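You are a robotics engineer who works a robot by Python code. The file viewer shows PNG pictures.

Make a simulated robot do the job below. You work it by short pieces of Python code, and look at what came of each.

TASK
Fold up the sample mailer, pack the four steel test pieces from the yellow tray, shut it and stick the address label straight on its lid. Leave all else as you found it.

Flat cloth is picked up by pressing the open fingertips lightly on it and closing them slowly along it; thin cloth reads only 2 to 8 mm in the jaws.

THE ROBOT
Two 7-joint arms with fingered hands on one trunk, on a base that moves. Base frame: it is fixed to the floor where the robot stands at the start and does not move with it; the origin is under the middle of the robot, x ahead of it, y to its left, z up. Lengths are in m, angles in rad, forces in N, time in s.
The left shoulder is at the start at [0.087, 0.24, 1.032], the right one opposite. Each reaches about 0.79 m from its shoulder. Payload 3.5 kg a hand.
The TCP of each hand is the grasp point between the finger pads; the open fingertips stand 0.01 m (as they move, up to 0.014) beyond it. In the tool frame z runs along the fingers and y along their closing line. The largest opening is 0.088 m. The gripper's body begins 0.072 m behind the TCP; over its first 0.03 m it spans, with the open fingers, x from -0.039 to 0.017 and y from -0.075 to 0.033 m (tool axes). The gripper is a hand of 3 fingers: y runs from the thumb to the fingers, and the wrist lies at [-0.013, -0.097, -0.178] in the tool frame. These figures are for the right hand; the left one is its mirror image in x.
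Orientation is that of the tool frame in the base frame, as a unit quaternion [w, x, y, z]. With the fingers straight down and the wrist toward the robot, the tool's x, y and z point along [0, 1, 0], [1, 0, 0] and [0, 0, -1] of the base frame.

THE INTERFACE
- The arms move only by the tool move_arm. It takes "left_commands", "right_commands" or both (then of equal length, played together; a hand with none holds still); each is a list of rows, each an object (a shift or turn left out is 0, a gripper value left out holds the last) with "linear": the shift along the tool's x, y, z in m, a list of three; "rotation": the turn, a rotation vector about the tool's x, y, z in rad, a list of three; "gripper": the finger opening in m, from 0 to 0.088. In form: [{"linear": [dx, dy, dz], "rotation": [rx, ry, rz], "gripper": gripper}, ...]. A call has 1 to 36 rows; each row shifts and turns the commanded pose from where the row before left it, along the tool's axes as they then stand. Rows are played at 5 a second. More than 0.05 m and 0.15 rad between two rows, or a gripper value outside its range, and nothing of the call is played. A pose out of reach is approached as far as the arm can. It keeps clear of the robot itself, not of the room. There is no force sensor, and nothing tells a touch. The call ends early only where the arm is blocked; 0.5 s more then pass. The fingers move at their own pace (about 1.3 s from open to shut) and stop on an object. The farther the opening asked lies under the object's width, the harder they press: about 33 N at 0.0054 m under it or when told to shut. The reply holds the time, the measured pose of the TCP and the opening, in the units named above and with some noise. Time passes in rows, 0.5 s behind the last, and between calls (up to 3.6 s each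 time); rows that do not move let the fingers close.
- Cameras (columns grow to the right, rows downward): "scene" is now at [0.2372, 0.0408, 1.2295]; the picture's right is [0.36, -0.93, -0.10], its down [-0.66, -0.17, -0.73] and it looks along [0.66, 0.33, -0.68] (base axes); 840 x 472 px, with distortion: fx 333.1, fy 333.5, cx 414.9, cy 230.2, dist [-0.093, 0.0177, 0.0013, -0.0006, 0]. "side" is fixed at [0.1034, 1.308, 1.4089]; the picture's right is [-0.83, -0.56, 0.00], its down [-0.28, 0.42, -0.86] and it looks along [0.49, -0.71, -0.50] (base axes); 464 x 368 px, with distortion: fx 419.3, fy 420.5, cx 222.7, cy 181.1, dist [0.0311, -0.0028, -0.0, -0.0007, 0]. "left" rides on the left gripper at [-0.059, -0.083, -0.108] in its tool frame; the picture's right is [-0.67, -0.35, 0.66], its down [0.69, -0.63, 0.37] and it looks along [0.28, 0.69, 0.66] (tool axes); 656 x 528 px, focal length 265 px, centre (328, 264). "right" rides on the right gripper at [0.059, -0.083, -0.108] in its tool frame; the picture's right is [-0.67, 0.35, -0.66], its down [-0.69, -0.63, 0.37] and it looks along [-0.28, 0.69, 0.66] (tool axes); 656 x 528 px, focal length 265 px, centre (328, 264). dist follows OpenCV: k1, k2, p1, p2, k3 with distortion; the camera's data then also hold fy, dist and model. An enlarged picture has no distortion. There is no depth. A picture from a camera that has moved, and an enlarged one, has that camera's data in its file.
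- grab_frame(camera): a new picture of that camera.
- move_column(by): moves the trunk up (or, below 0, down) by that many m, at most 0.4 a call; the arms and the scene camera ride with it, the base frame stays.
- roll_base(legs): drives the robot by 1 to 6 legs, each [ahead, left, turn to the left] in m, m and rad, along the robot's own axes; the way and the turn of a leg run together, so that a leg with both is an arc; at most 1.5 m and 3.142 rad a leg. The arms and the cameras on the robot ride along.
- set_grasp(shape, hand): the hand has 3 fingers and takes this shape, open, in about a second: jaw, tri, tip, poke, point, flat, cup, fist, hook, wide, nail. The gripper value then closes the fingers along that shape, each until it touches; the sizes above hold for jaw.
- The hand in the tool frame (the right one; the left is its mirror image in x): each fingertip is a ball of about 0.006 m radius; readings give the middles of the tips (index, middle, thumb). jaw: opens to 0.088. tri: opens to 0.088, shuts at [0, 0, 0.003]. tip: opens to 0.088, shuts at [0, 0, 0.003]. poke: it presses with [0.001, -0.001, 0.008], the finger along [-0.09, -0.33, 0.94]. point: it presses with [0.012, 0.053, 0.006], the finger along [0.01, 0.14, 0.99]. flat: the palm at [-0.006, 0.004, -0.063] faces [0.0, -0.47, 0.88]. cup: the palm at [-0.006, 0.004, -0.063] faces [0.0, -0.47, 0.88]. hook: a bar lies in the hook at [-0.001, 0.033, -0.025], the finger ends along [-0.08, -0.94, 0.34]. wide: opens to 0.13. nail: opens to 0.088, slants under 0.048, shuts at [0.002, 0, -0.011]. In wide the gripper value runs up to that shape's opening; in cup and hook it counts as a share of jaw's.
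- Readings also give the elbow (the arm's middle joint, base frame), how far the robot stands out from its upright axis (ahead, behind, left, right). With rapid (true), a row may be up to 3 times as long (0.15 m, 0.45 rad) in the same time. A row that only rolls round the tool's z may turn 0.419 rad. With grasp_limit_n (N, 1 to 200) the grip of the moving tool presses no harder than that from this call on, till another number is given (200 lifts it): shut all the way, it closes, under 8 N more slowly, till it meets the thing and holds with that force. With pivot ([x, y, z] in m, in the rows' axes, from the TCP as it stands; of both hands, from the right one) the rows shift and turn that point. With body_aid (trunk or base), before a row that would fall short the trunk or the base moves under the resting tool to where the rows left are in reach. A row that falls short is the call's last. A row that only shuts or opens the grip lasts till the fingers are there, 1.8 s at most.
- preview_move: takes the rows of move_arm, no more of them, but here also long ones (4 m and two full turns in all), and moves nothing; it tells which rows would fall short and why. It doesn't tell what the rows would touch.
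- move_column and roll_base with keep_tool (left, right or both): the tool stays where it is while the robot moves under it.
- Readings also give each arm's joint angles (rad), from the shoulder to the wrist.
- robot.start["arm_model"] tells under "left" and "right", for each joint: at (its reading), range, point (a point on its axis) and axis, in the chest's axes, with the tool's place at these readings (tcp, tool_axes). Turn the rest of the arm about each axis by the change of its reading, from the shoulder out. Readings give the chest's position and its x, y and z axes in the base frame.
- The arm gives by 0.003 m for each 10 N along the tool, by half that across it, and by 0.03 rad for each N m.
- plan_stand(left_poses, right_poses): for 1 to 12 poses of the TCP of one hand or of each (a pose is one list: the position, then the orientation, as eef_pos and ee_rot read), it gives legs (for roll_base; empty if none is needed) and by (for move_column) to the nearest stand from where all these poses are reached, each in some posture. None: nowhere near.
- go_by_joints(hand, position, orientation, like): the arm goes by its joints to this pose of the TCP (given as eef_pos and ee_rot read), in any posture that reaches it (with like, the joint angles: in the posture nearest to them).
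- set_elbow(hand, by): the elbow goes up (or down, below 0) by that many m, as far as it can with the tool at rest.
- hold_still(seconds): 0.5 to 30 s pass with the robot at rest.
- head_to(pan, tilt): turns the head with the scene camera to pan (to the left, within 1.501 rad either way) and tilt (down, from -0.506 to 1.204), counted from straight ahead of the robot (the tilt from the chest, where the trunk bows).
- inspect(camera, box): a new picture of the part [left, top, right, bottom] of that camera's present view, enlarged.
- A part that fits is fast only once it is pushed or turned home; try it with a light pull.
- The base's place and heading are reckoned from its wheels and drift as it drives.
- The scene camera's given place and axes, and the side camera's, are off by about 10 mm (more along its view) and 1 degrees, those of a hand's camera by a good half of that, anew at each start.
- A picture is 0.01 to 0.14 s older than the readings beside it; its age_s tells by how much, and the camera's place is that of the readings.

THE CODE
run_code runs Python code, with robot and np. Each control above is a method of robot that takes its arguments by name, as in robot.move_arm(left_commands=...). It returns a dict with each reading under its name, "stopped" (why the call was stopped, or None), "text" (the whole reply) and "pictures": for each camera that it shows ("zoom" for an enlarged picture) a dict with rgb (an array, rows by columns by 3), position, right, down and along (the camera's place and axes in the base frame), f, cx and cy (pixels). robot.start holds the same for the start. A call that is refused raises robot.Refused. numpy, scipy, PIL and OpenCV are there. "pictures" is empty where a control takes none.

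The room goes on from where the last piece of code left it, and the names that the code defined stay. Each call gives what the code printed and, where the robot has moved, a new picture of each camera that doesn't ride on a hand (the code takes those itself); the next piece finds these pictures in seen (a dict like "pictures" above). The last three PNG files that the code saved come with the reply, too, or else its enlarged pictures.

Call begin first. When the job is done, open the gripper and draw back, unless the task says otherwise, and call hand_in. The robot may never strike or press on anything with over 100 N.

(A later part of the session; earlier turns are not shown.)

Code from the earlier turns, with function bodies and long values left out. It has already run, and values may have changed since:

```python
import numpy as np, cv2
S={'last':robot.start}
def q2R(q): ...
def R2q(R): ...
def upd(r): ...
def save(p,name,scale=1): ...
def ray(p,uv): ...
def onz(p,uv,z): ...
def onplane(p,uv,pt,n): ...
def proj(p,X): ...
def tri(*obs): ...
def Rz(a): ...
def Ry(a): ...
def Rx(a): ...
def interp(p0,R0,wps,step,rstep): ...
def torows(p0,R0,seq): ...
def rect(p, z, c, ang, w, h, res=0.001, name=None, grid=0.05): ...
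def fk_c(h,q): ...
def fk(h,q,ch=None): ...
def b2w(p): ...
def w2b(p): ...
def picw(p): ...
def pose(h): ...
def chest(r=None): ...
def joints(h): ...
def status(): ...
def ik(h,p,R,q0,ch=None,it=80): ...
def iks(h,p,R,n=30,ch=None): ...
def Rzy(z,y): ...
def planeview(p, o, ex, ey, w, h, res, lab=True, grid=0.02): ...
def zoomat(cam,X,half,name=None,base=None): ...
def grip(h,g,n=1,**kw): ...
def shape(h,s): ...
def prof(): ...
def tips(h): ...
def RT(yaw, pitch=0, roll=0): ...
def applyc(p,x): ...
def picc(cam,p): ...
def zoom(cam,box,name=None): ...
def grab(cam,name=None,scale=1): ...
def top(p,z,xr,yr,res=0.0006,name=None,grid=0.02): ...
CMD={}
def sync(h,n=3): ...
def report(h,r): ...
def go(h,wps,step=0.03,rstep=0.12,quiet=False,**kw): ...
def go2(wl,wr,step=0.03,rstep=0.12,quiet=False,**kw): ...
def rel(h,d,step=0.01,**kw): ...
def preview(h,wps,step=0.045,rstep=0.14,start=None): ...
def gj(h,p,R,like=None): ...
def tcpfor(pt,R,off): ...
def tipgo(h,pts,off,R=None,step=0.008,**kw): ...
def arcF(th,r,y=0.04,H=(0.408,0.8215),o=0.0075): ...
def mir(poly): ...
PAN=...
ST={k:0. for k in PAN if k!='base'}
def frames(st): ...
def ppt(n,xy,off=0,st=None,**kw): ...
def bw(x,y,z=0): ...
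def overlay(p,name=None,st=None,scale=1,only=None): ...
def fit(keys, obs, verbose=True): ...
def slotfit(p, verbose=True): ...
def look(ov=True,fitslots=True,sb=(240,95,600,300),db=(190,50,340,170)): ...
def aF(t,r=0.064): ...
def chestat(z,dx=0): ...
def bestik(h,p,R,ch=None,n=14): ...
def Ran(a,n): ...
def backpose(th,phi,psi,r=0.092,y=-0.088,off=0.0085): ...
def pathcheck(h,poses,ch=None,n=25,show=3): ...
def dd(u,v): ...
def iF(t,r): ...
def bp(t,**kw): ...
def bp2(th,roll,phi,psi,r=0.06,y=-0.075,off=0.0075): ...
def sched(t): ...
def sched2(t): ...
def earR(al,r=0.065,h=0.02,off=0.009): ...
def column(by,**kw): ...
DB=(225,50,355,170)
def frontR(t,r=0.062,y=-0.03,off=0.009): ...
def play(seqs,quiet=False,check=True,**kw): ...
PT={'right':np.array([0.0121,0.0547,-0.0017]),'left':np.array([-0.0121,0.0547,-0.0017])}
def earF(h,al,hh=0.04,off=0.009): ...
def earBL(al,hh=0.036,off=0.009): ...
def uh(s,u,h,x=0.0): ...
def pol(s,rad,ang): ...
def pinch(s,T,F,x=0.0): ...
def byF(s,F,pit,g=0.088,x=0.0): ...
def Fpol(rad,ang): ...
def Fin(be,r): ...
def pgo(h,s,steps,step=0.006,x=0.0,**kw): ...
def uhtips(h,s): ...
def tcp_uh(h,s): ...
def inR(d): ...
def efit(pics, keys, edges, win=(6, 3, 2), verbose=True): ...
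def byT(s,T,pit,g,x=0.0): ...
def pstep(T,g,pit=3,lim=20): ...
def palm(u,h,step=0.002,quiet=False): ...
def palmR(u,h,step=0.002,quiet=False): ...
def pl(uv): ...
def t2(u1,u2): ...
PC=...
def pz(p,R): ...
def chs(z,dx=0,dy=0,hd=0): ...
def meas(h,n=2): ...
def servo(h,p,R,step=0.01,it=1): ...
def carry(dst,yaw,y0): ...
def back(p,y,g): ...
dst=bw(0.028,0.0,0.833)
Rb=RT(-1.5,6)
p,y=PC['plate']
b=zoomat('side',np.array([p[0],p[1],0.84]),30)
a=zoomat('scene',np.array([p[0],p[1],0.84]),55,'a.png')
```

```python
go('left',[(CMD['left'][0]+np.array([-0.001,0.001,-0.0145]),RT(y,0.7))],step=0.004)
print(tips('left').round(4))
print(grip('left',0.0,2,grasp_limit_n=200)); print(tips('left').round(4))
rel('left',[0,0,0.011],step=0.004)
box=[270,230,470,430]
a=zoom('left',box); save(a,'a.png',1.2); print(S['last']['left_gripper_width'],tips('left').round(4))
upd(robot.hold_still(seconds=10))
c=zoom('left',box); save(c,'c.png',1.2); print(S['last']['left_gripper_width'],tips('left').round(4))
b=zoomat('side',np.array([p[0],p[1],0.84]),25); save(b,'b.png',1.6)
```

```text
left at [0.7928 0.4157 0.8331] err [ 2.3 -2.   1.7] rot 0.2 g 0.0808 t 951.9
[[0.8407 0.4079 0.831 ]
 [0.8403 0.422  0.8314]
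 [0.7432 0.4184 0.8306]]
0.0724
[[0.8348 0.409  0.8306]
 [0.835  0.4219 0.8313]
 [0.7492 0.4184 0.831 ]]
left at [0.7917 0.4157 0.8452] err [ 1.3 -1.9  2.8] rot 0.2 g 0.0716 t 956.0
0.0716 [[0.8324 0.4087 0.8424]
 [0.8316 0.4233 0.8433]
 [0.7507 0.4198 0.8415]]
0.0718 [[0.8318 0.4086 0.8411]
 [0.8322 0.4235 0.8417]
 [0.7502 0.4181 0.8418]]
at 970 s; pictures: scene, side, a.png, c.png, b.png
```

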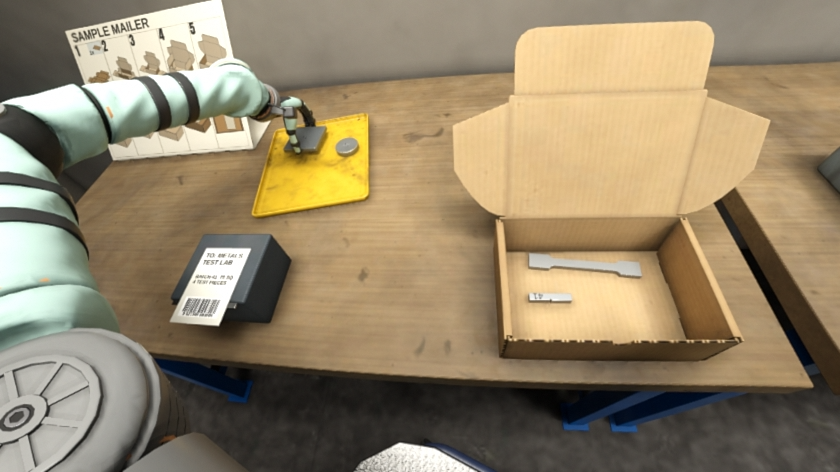

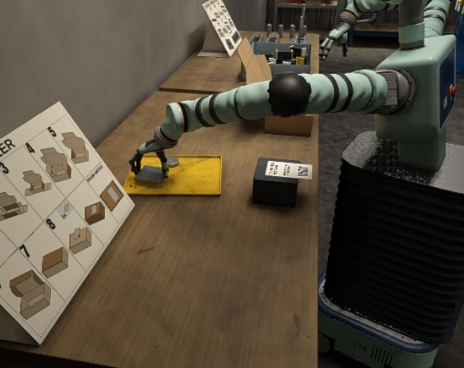

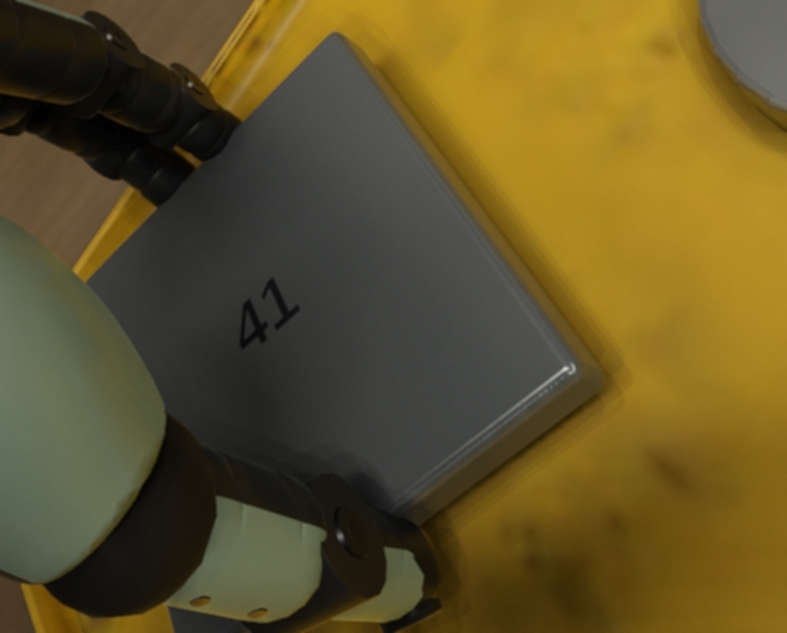

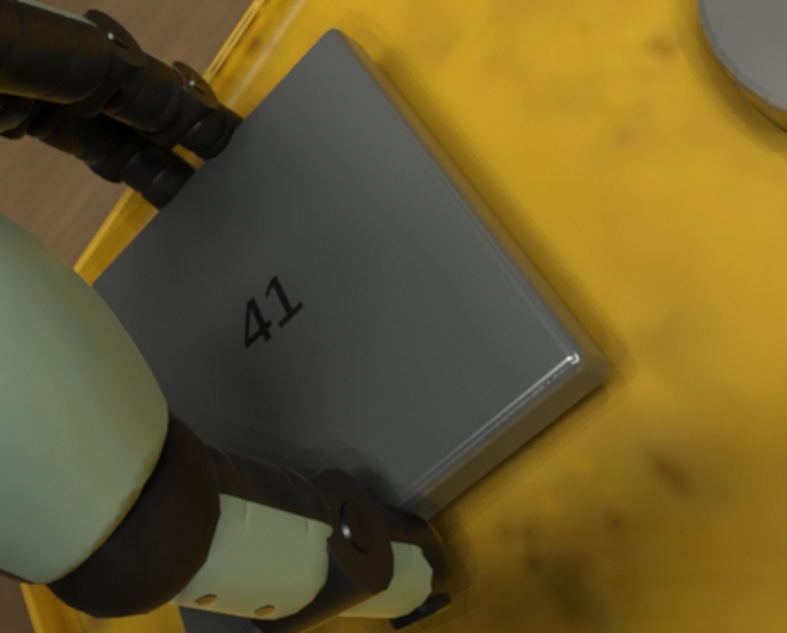

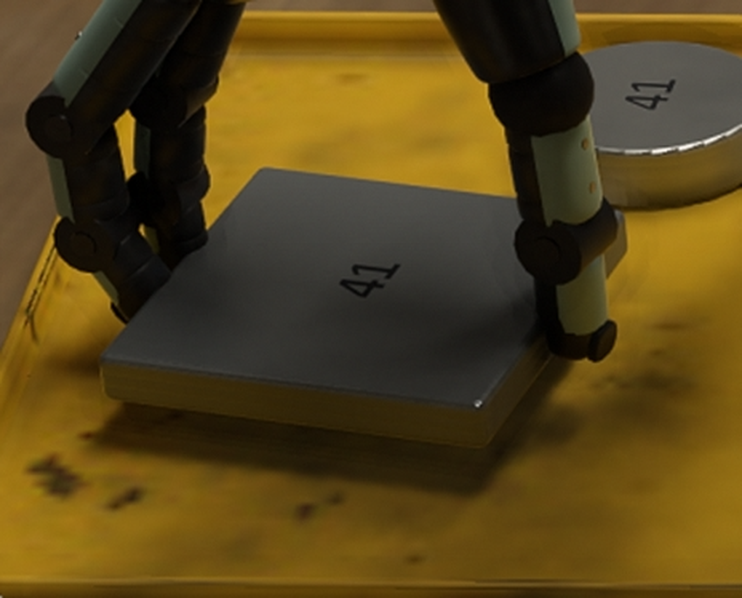

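```python
q=CMD['left'][0]; dst=np.array([0.4245,-0.117,0.8325]); Rf=RT(-90.5)
go('left',[(np.array([q[0],q[1],0.865]),RT(y)),(np.array([0.64,0.30,0.865]),RT(-45)),(np.array([0.50,0.17,0.865]),RT(-80)),(np.array([0.46,0.115,0.925]),RT(-88)),(np.array([0.44,0.02,0.925]),Rf),(np.array([dst[0],dst[1],0.92]),Rf),(np.array([dst[0],dst[1],0.845]),Rf)],step=0.02,rstep=0.09)
print(S['last']['left_gripper_width'])
e=dst-pose('left')[0]; e[2]=-0.0135
go('left',[(CMD['left'][0]+np.clip(e,[-0.003,-0.003,-0.02],[0.003,0.003,0]),Rf)],step=0.004)
a=zoomat('scene',bw(0.0,0,0.88),170); overlay(a,'a.png',scale=1.25)
c=grab('left','c.png',1.3)
```

```text
left at [ 0.4238 -0.1185  0.8459] err [-0.7 -1.5  0.9] rot 0.3 g 0.0712 t 982.7
0.0712
left at [ 0.4244 -0.1146  0.8336] err [-0.8  0.8  2.1] rot 0.3 g 0.0705 t 984.6
at 987 s; pictures: scene, side, a.png, c.png
```

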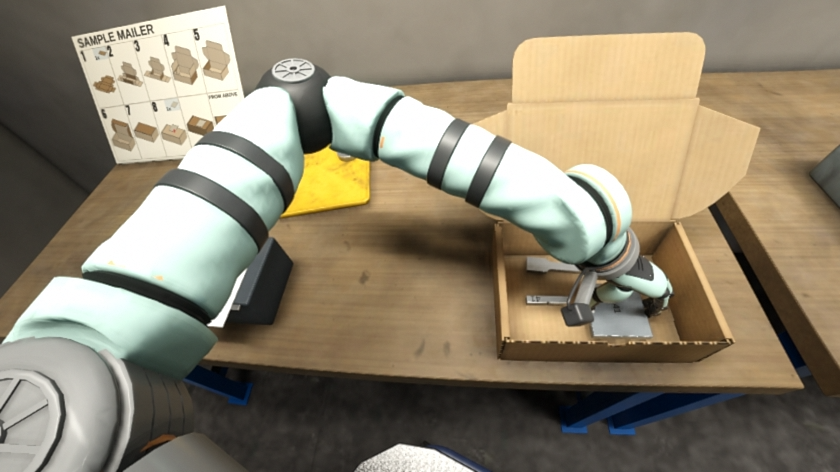

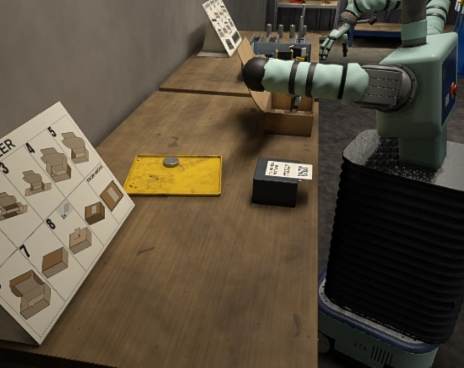

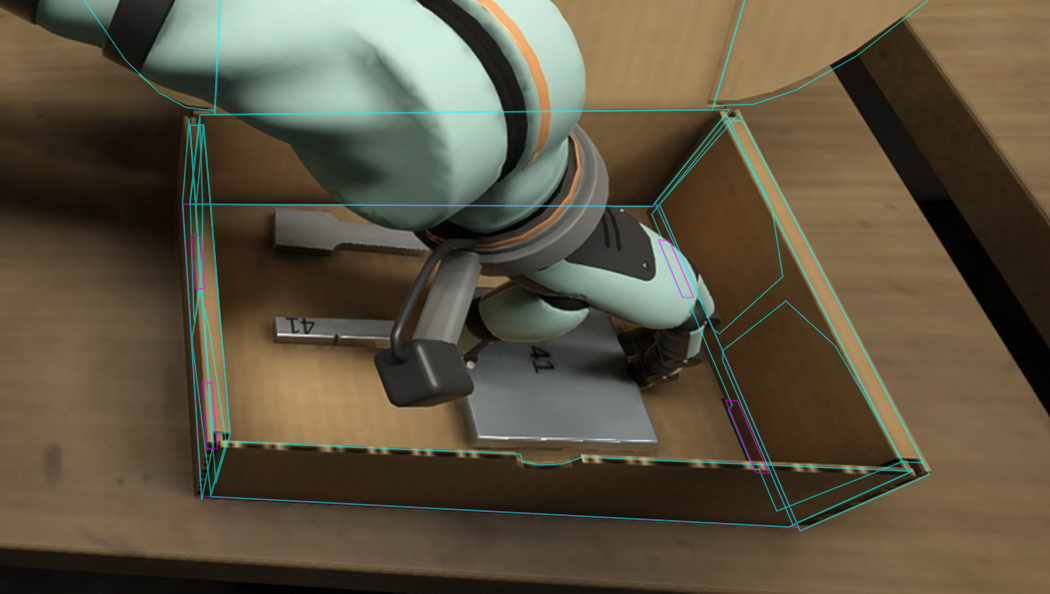

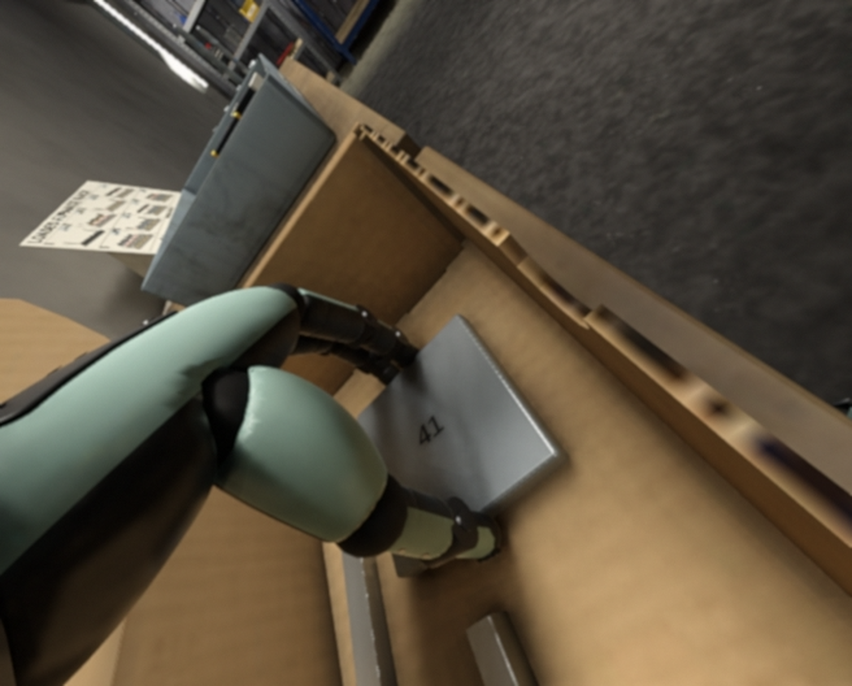

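```python
print(grip('left',0.082,2))
rel('left',[0,0,0.01],step=0.005); rel('left',[0,0.005,0.09],step=0.02)
p,y=PC['disc']; y=-5; back(p,y,0.064)
servo('left',[p[0],p[1],0.85],RT(y))
print(tips('left').round(4))
c=grab('left','c.png',1.3)
a=zoomat('scene',np.array([p[0],p[1],0.84]),45,'a.png')
```

```text
0.081
left at [ 0.4247 -0.1155  0.8437] err [-0.5 -0.1  2.2] rot 0.3 g 0.081 t 992.2
left at [ 0.4266 -0.1098  0.934 ] err [1.4 0.6 2.5] rot 0.3 g 0.081 t 994.9
left at [0.77   0.3193 0.9031] err [ 2.8 -0.6  3.1] rot 0.1 g 0.0624 t 1000.9
left at [0.7661 0.3203 0.8499] want [0.7672 0.3199 0.85  ]
[[0.8032 0.3123 0.8473]
 [0.8049 0.3263 0.8471]
 [0.727  0.3245 0.8482]]
at 1012 s; pictures: scene, side, c.png, a.png
```

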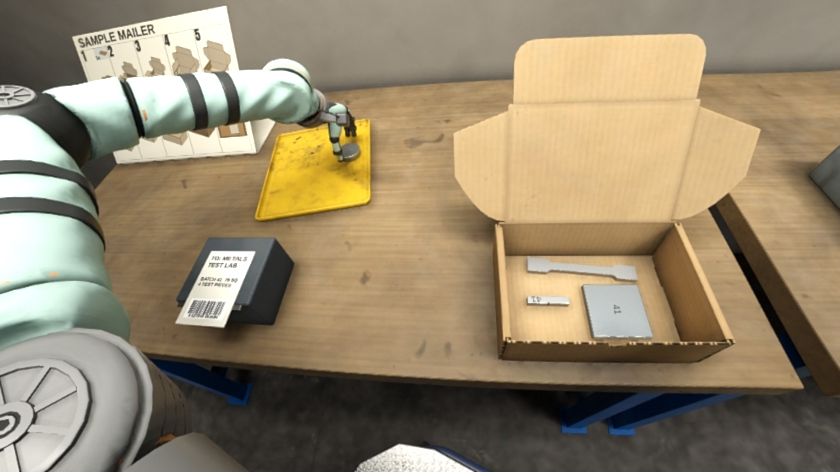

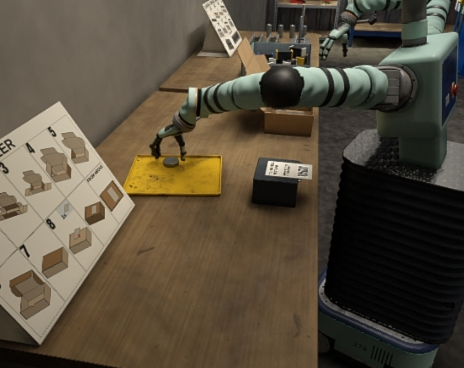

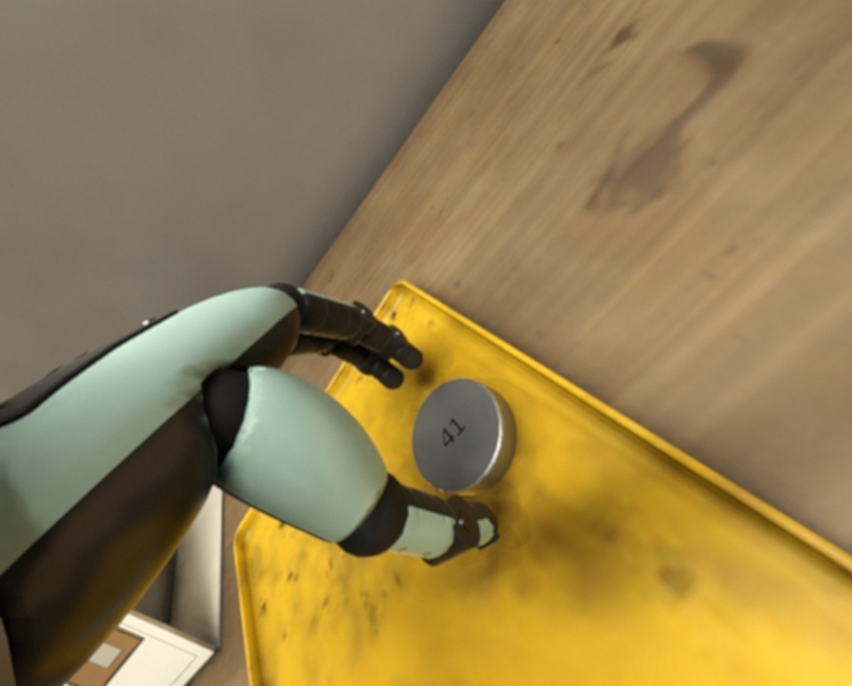

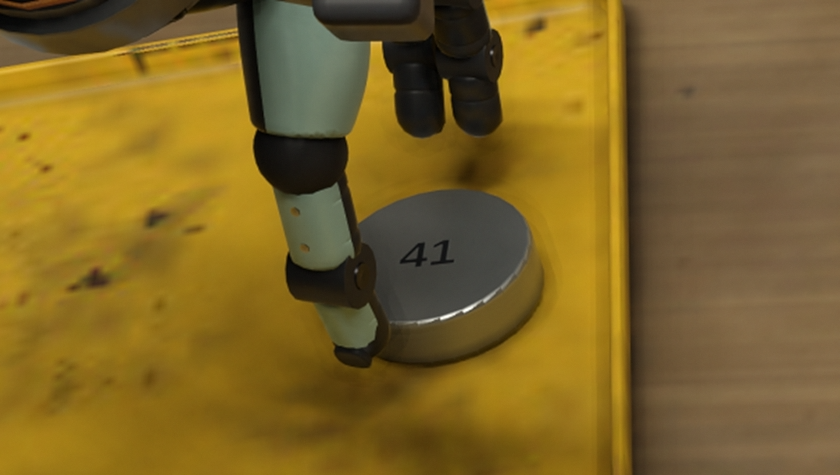

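```python
go('left',[(CMD['left'][0]+np.array([0.001,-0.0008,-0.0168]),RT(y))],step=0.004)
print(tips('left').round(4))
print(grip('left',0.0,2,grasp_limit_n=22))
rel('left',[0,0,0.015],step=0.005); upd(robot.hold_still(seconds=2))
print(S['last']['left_gripper_width'],tips('left').round(4))
c=zoom('left',[270,230,470,430]); save(c,'c.png',1.2)
a=zoomat('scene',np.array([p[0],p[1],0.84]),45,'a.png')
```

```text
left at [0.7685 0.3195 0.8345] err [ 2.6 -2.1  4.4] rot 0.3 g 0.0623 t 1015.1
[[0.8055 0.3115 0.8318]
 [0.8071 0.3255 0.8316]
 [0.7293 0.3237 0.8327]]
0.0473
left at [0.7679 0.3197 0.8476] err [ 2.  -2.   2.5] rot 0.1 g 0.0343 t 1018.6
0.0343 [[0.7915 0.3121 0.8437]
 [0.7921 0.3274 0.845 ]
 [0.7384 0.3223 0.8447]]
at 1023 s; pictures: scene, side, c.png, a.png
```

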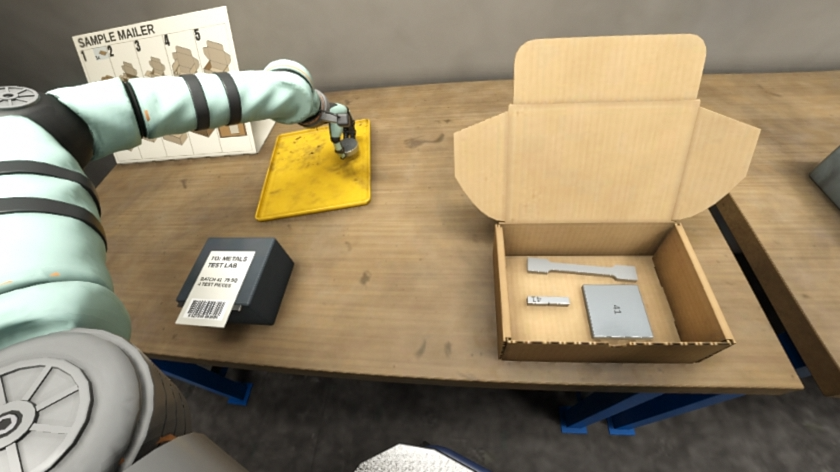

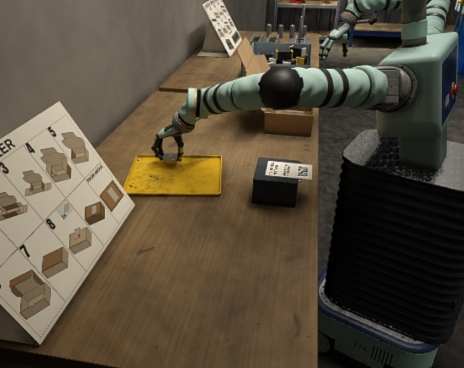

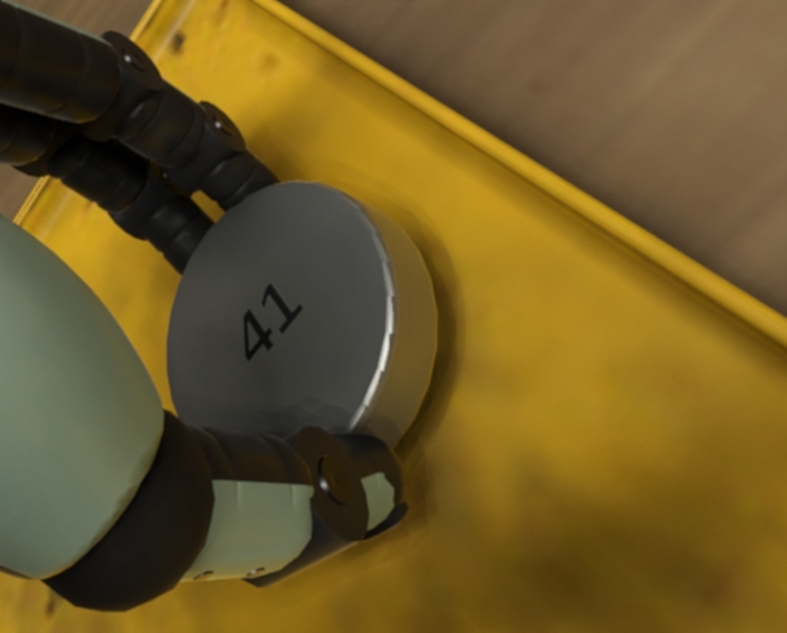

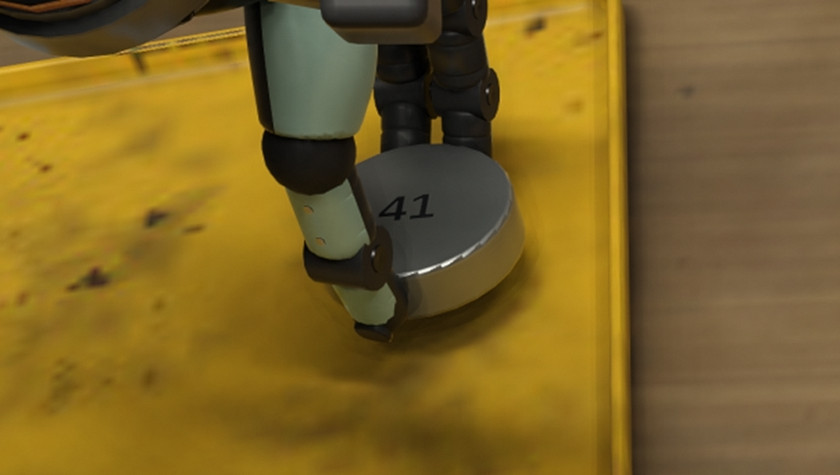

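```python
q=CMD['left'][0]; dst=np.array([0.4045,-0.033,0.8335]); Rf=RT(-88)
go('left',[(np.array([q[0],q[1],0.865]),RT(y)),(np.array([0.63,0.26,0.865]),RT(-45)),(np.array([0.50,0.16,0.865]),RT(-80)),(np.array([0.455,0.10,0.925]),RT(-88)),(np.array([dst[0],dst[1],0.922]),Rf),(np.array([dst[0],dst[1],0.848]),Rf)],step=0.02,rstep=0.09)
e=dst-pose('left')[0]
go('left',[(CMD['left'][0]+np.clip(e,[-0.003,-0.003,-0.02],[0.003,0.003,0]),Rf)],step=0.004)
print(tips('left').round(4))
a=zoomat('scene',bw(0.0,0,0.88),170); overlay(a,'a.png',scale=1.25)
c=grab('left','c.png',1.3)
```

```text
left at [ 0.4056 -0.0336  0.8493] err [ 1.1 -0.6  1.3] rot 0.3 g 0.0337 t 1033.8
left at [ 0.4031 -0.0332  0.8331] err [-0.3 -0.8  0.9] rot 0.3 g 0.0337 t 1035.7
[[ 0.3988 -0.0562  0.8308]
 [ 0.4131 -0.0549  0.83  ]
 [ 0.4023 -0.0035  0.8305]]
at 1038 s; pictures: scene, side, a.png, c.png
```

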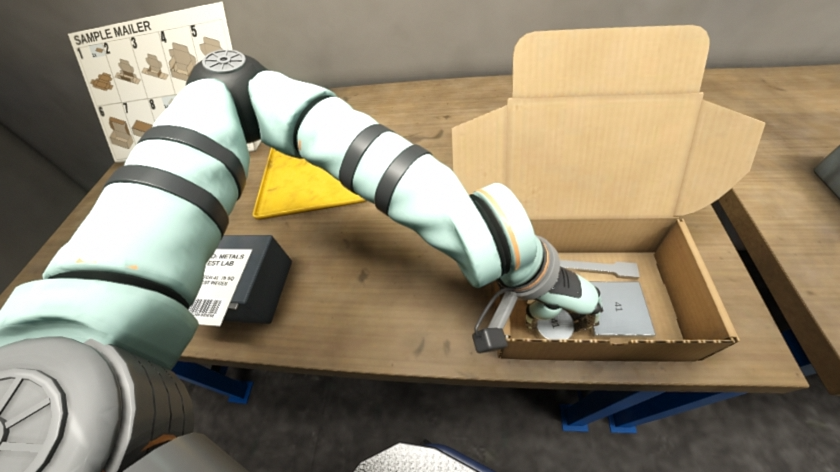

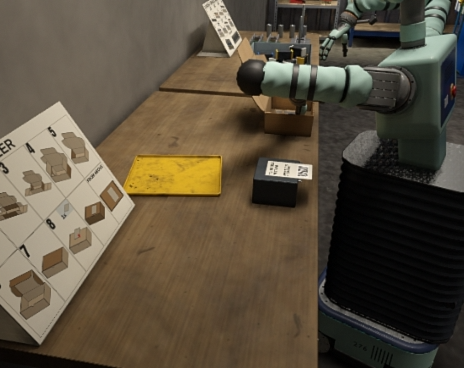

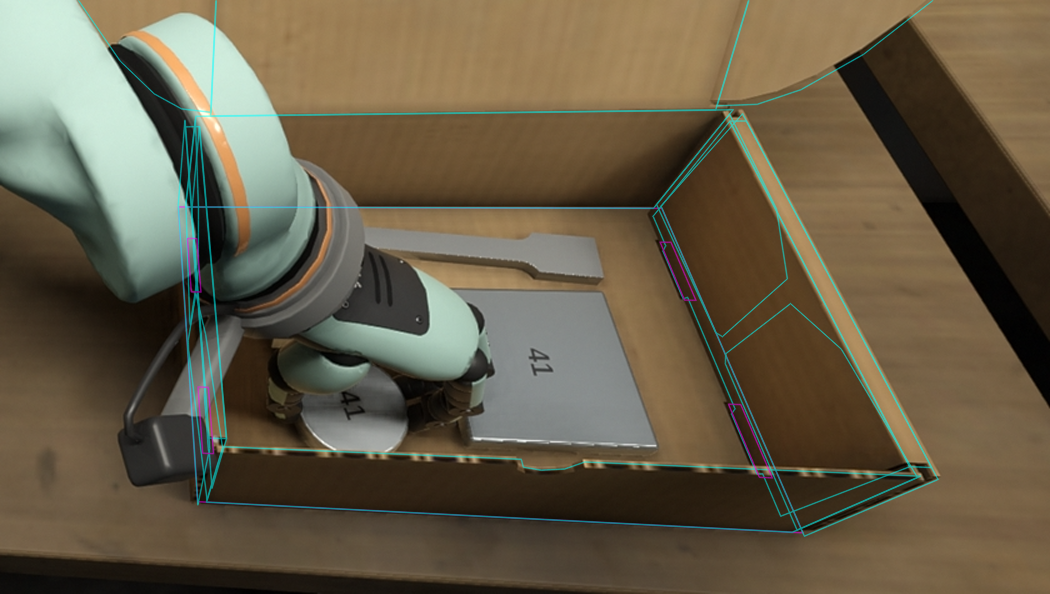

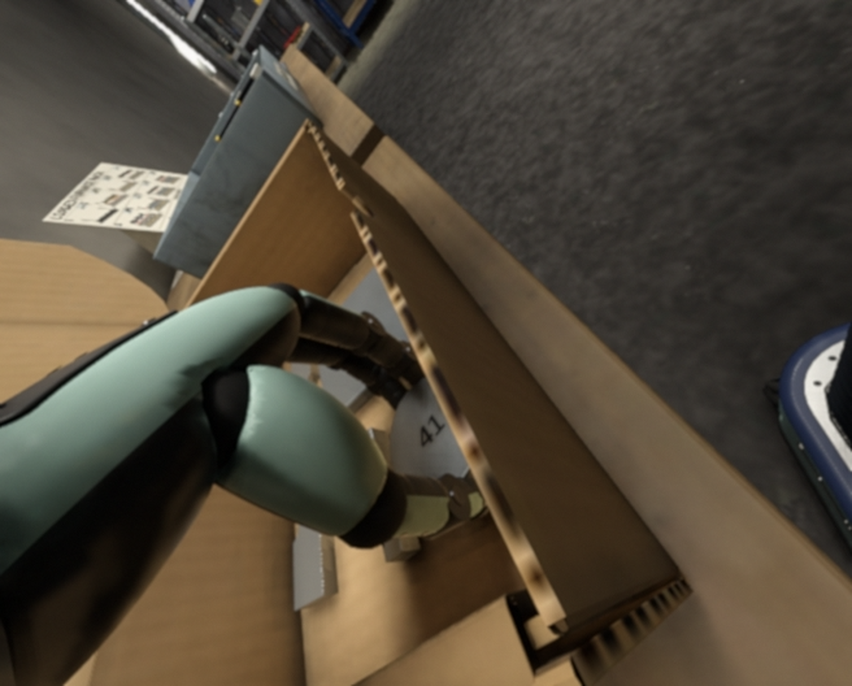

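```python
print(grip('left',0.056,2,grasp_limit_n=200))
rel('left',[0,0.001,0.01],step=0.005); rel('left',[0,0,0.09],step=0.02)
go('left',[(np.array([0.47,0.10,0.96]),RT(-80)),(np.array([0.50,0.21,1.0]),RT(-62),0.08)])
a=zoomat('scene',bw(0.0,0,0.88),170); overlay(a,'a.png',scale=1.25)
top(a,0.833,(0.34,0.54),(-0.22,0.06),res=0.0004,name='b.png')
column(0.155,keep_tool='both')
r=upd(robot.roll_base(legs=[[-0.037,-0.015,0.0],[0,0,0.393]])); print(r['stopped'],r['robot x, y, heading'])
x,y_,hd=r['robot x, y, heading']; d=Rz(-np.degrees(hd))@np.array([0.276-x,-0.107-y_,0]); print(d)
r=upd(robot.roll_base(legs=[[float(d[0]),float(d[1]),0.0]])); print(r['stopped'],r['robot x, y, heading'])
for h in('left','right'): sync(h,1)
upd(robot.head_to(pan=0.0,tilt=0.95))
status()
```

```text
0.057
left at [ 0.403  -0.0332  0.8431] err [-0.4 -1.8  0.9] rot 0.3 g 0.0568 t 1043.7
left at [ 0.4036 -0.0302  0.9349] err [0.1 1.1 2.7] rot 0.3 g 0.0568 t 1045.8
left at [0.4991 0.2103 1.0015] err [-0.9  0.3  1.5] rot 0.3 g 0.081 t 1049.1
None [0.2245, 0.0056, 0.414]
[ 0.0019 -0.1238  0.    ]
None [0.2789, -0.1106, 0.413]
left [0.3928 0.2565 1.0004] z [ 0. -0. -1.] y [ 0.77 -0.64  0.  ] g 0.081 jaw j [ 1.48  1.65 -1.76  2.28  1.35 -0.55  0.59] el [0.15 0.51 1.31]
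right [ 0.3825 -0.2435  1.0189] z [ 0.  0. -1.] y [0.5  0.87 0.  ] g 0.0798 jaw j [ 0.64  1.5  -0.67  2.19  1.92 -1.   -0.01] el [ 0.13 -0.53  1.23]
t 1062.6 chest [-0.0075 -0.0009  1.2315] base [0.2788, -0.1103, 0.413] stopped None
at 1063 s; pictures: scene, side, a.png, b.png
```

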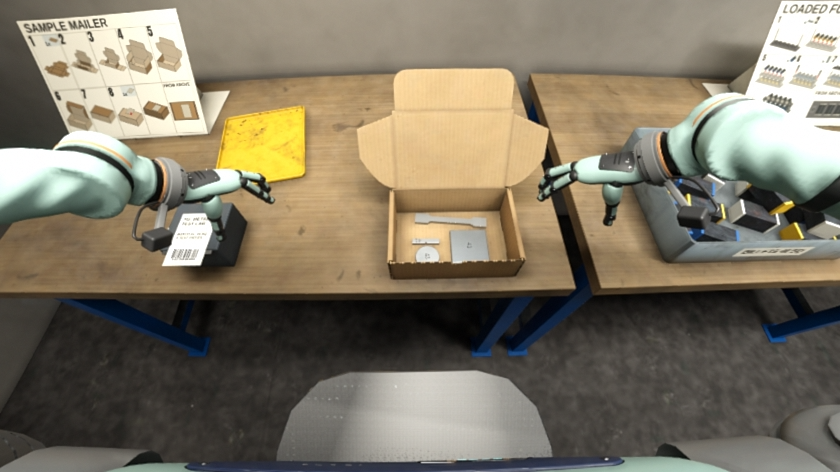

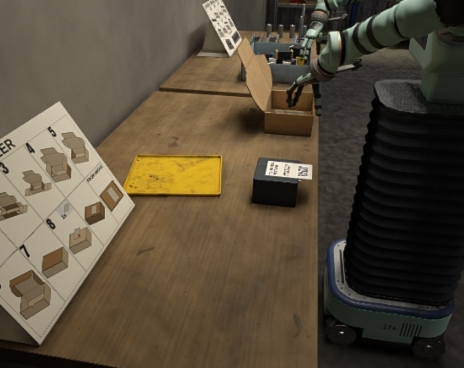

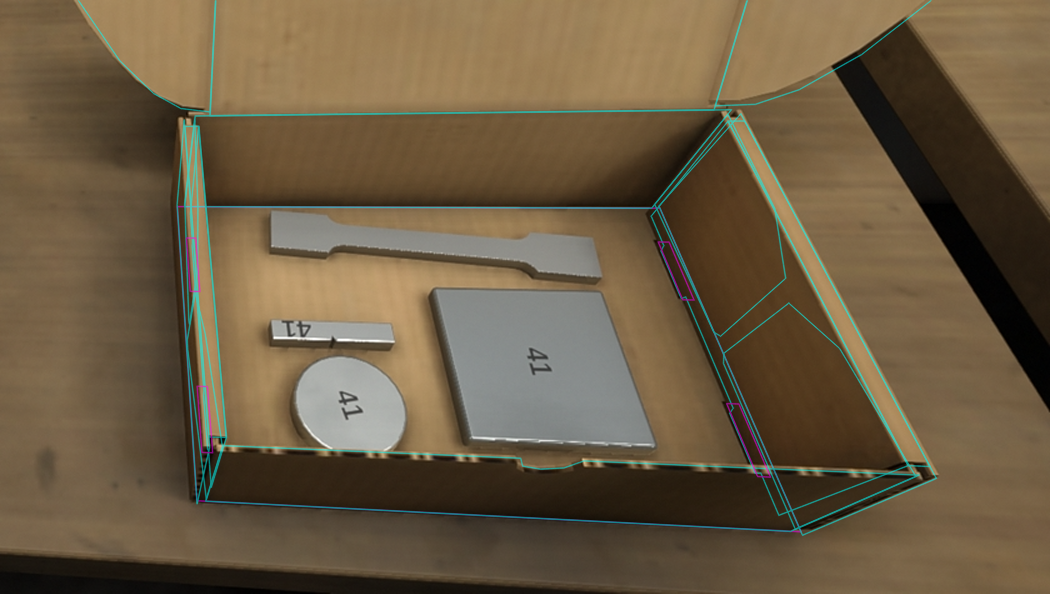

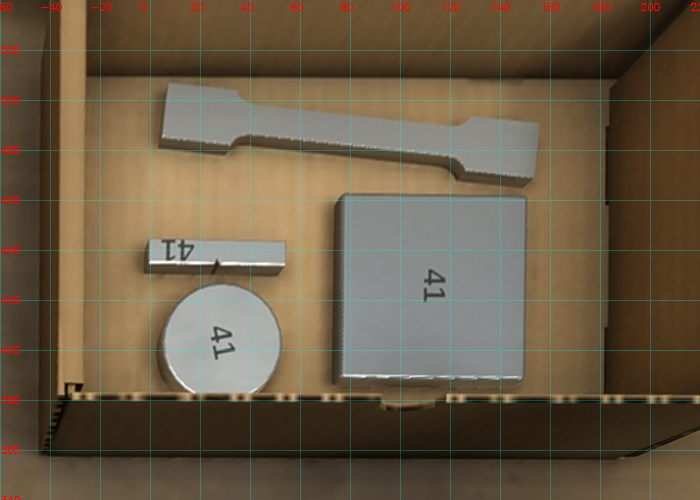

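```python
for k in ('lid','tuck','dfL','front'): print(k,PAN[k][1],np.round(PAN[k][3],4).tolist())
print(PT)
look(sb=(330,55,570,285),db=DB,fitslots=False)
c=zoom('scene',(55,80,205,140)); save(c,'c.png',1.4)
```

```text
lid (0.154, 0) [[0.154, -0.1083], [0.154, 0.1083], [0.305, 0.1083], [0.305, -0.1083]]
tuck (0.305, 0) [[0.305, -0.104], [0.305, 0.104], [0.355, 0.104], [0.368, 0.098], [0.374, 0.085], [0.374, -0.085], [0.368, -0.098], [0.355, -0.104]]
dfL (0, 0.1083) [[0.156, 0.1083], [0.158, 0.122], [0.166, 0.135], [0.183, 0.151], [0.22, 0.1743], [0.275, 0.1743], [0.298, 0.1083]]
front (-0.0777, 0) [[-0.0777, -0.1152], [-0.0777, 0.1152], [-0.1515, 0.1152], [-0.1515, 0.0105], [-0.143, 0.007], [-0.1405, 0.0], [-0.143, -0.007], [-0.1515, -0.0105], [-0.1515, -0.1152]]
{'right': array([ 0.0121,  0.0547, -0.0017]), 'left': array([-0.0121,  0.0547, -0.0017])}
at 1067 s; pictures: a.png, b.png, c.png
```

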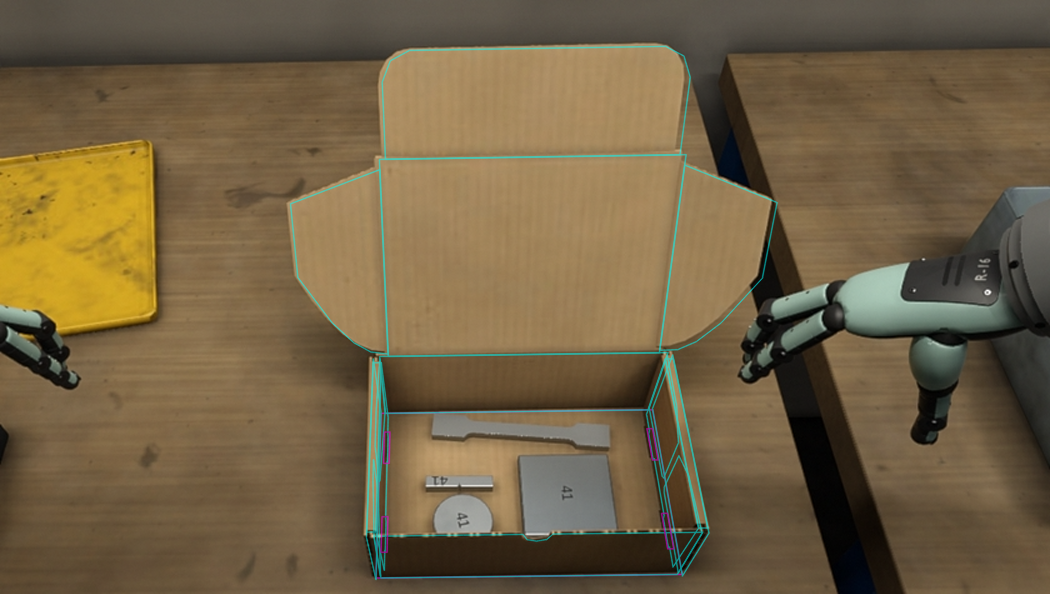

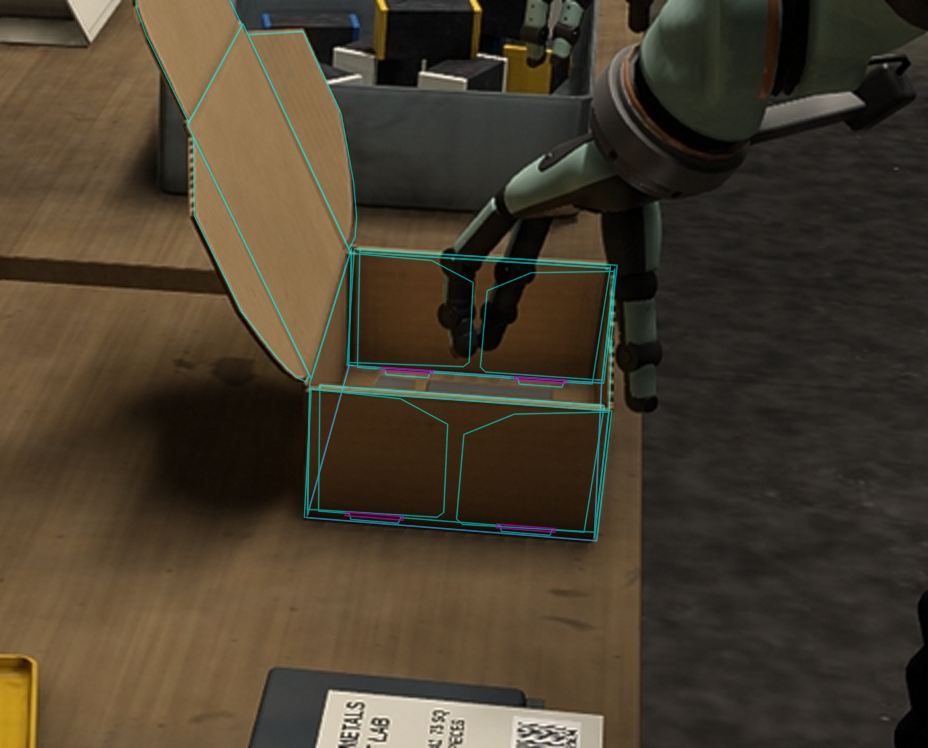

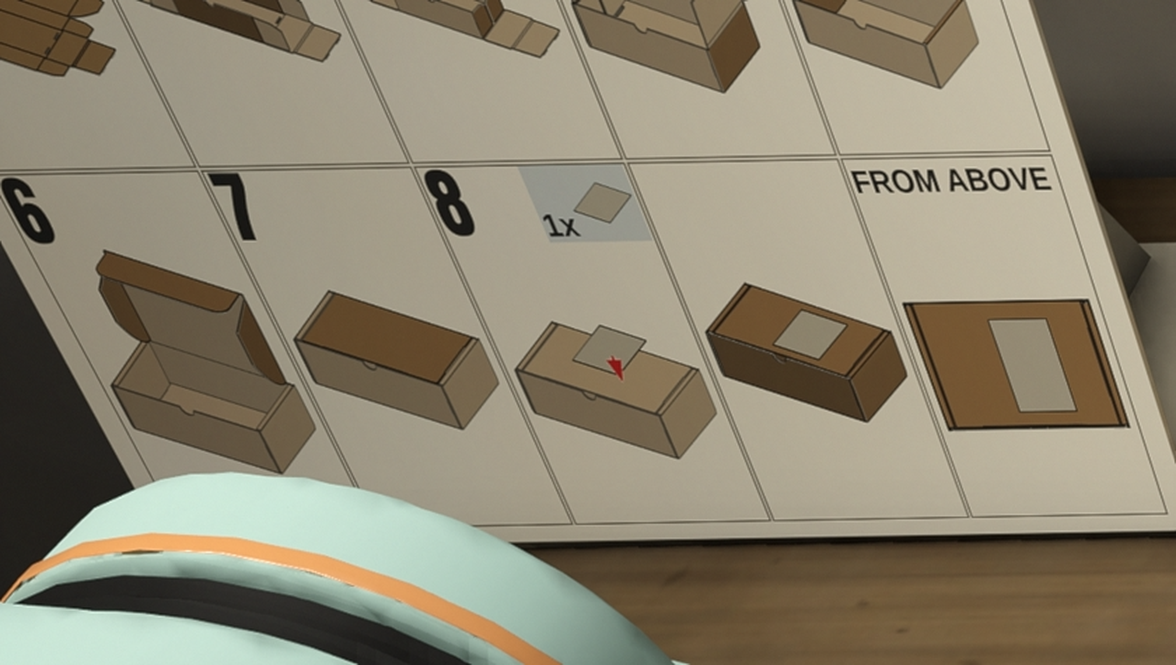

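```python
ST['y']+=0.0008; ST['lid']=-25.6
shape('left','point')
go('left',[(np.array([0.47,0.22,1.02]),RT(-70,10))])
column(-0.06,keep_tool='both')
def tk(d,yb,off=0,**kw): return ppt('tuck',(0.305+d,yb),off,**kw)
Rh=RT(ST['yaw'],-12)
print(tk(0.03,-0.06),tk(0.069,-0.06))
T0=tk(0.069,-0.06)+np.array([0.002,0,0.025])
go('right',[(np.array([0.46,-0.2,1.10]),RT(30,0),0.045),(np.array([0.55,-0.15,1.135]),RT(0,-8)),(T0,Rh)])
status()
look(sb=(330,25,570,255),db=(205,20,335,140),fitslots=False)
```

```text
left at [0.4709 0.2183 1.0192] err [ 0.9 -1.7 -0.8] rot 0.2 g 0.0 t 1073.2
[ 0.602  -0.1396  1.0582] [ 0.6201 -0.1398  1.0927]
right at [ 0.6245 -0.1395  1.1167] err [ 2.4  0.2 -1. ] rot 0.2 g 0.0449 t 1079.7
left [0.4722 0.2186 1.0197] z [ 0.06 -0.16 -0.99] y [ 0.34 -0.93  0.17] g 0.0 point j [ 1.49  1.53 -1.45  1.92  2.54 -0.8  -0.66] el [0.2  0.5  1.24]
right [ 0.6245 -0.1395  1.1167] z [-0.21  0.   -0.98] y [ 0.98 -0.01 -0.21] g 0.0449 jaw j [ 1.71  0.79 -1.09  1.21  1.91 -1.84  1.36] el [ 0.35 -0.33  1.24]
t 1079.7 chest [ 0.0109 -0.0005  1.1706] base [0.2788, -0.1103, 0.413] stopped None
at 1080 s; pictures: scene, side, a.png, b.png
```

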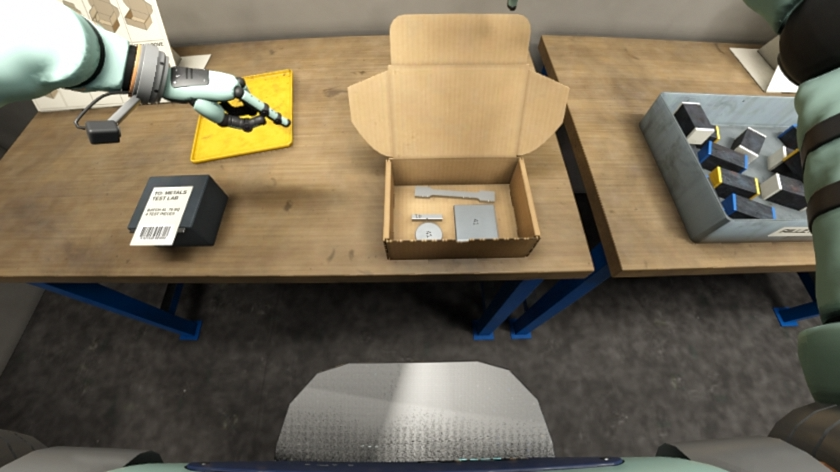

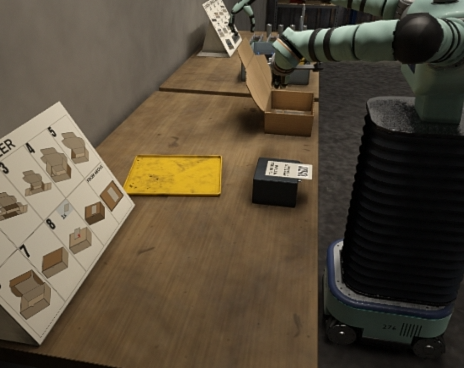

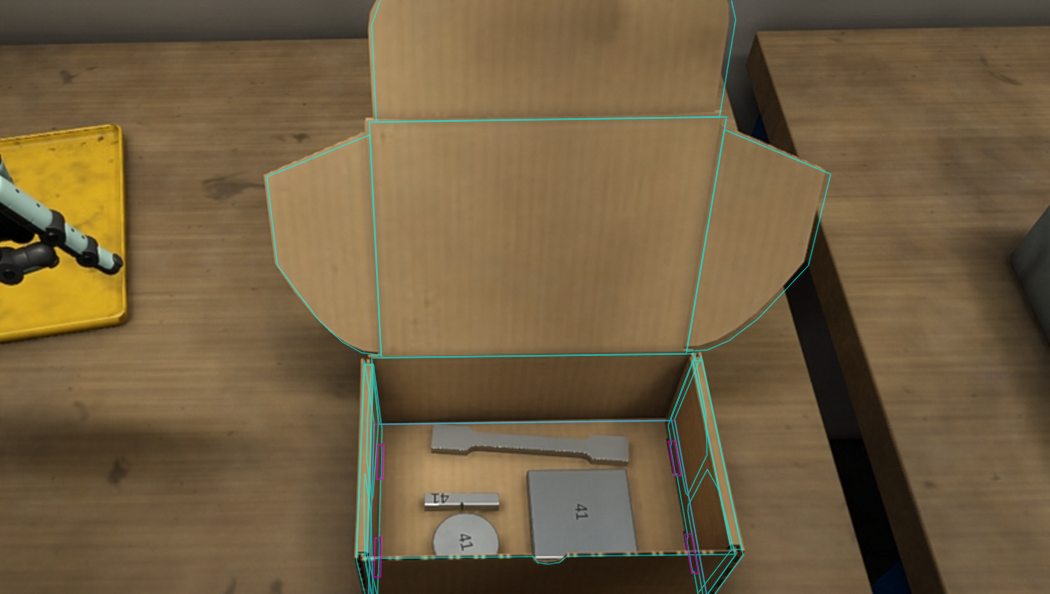

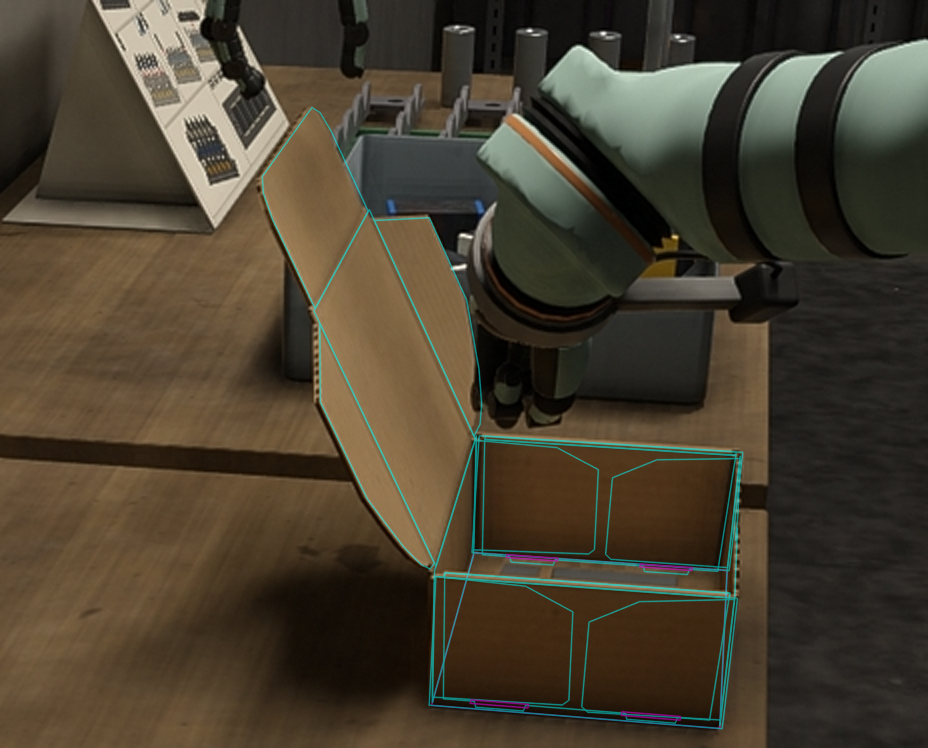

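```python
upd(robot.head_to(pan=-0.1,tilt=0.70))
OFFR=np.array([-0.002,0.0005,0.0]); OFFL=np.array([0.0005,0,0])
def hold_pt(h,d,yb,R,**kw): return tk(d,yb,**kw)-R@np.array([0,0,0.003])+(OFFR if h=='right' else OFFL)
go('right',[(hold_pt('right',0.024,-0.06,Rh),Rh)],step=0.012)
print(grip('right',0.0,2,grasp_limit_n=12))
go('right',[(hold_pt('right',0.024,-0.06,RT(ST['yaw'],-12),lid=l),RT(ST['yaw'],-12)) for l in (-20,-15,-10)],step=0.008)
ST['lid']=-10
SC=(290,50,550,330); DC=(215,20,335,140)
look(sb=SC,db=DC,fitslots=False)
```

```text
right at [ 0.5995 -0.1405  1.0555] err [ 1.6 -1.4 -0.3] rot 0.2 g 0.0449 t 1082.6
0.0
right at [ 0.5547 -0.1379  1.07  ] err [ 1.5  0.9 -1.9] rot 0.2 g 0.0 t 1087.3
at 1087 s; pictures: scene, side, a.png, b.png
```

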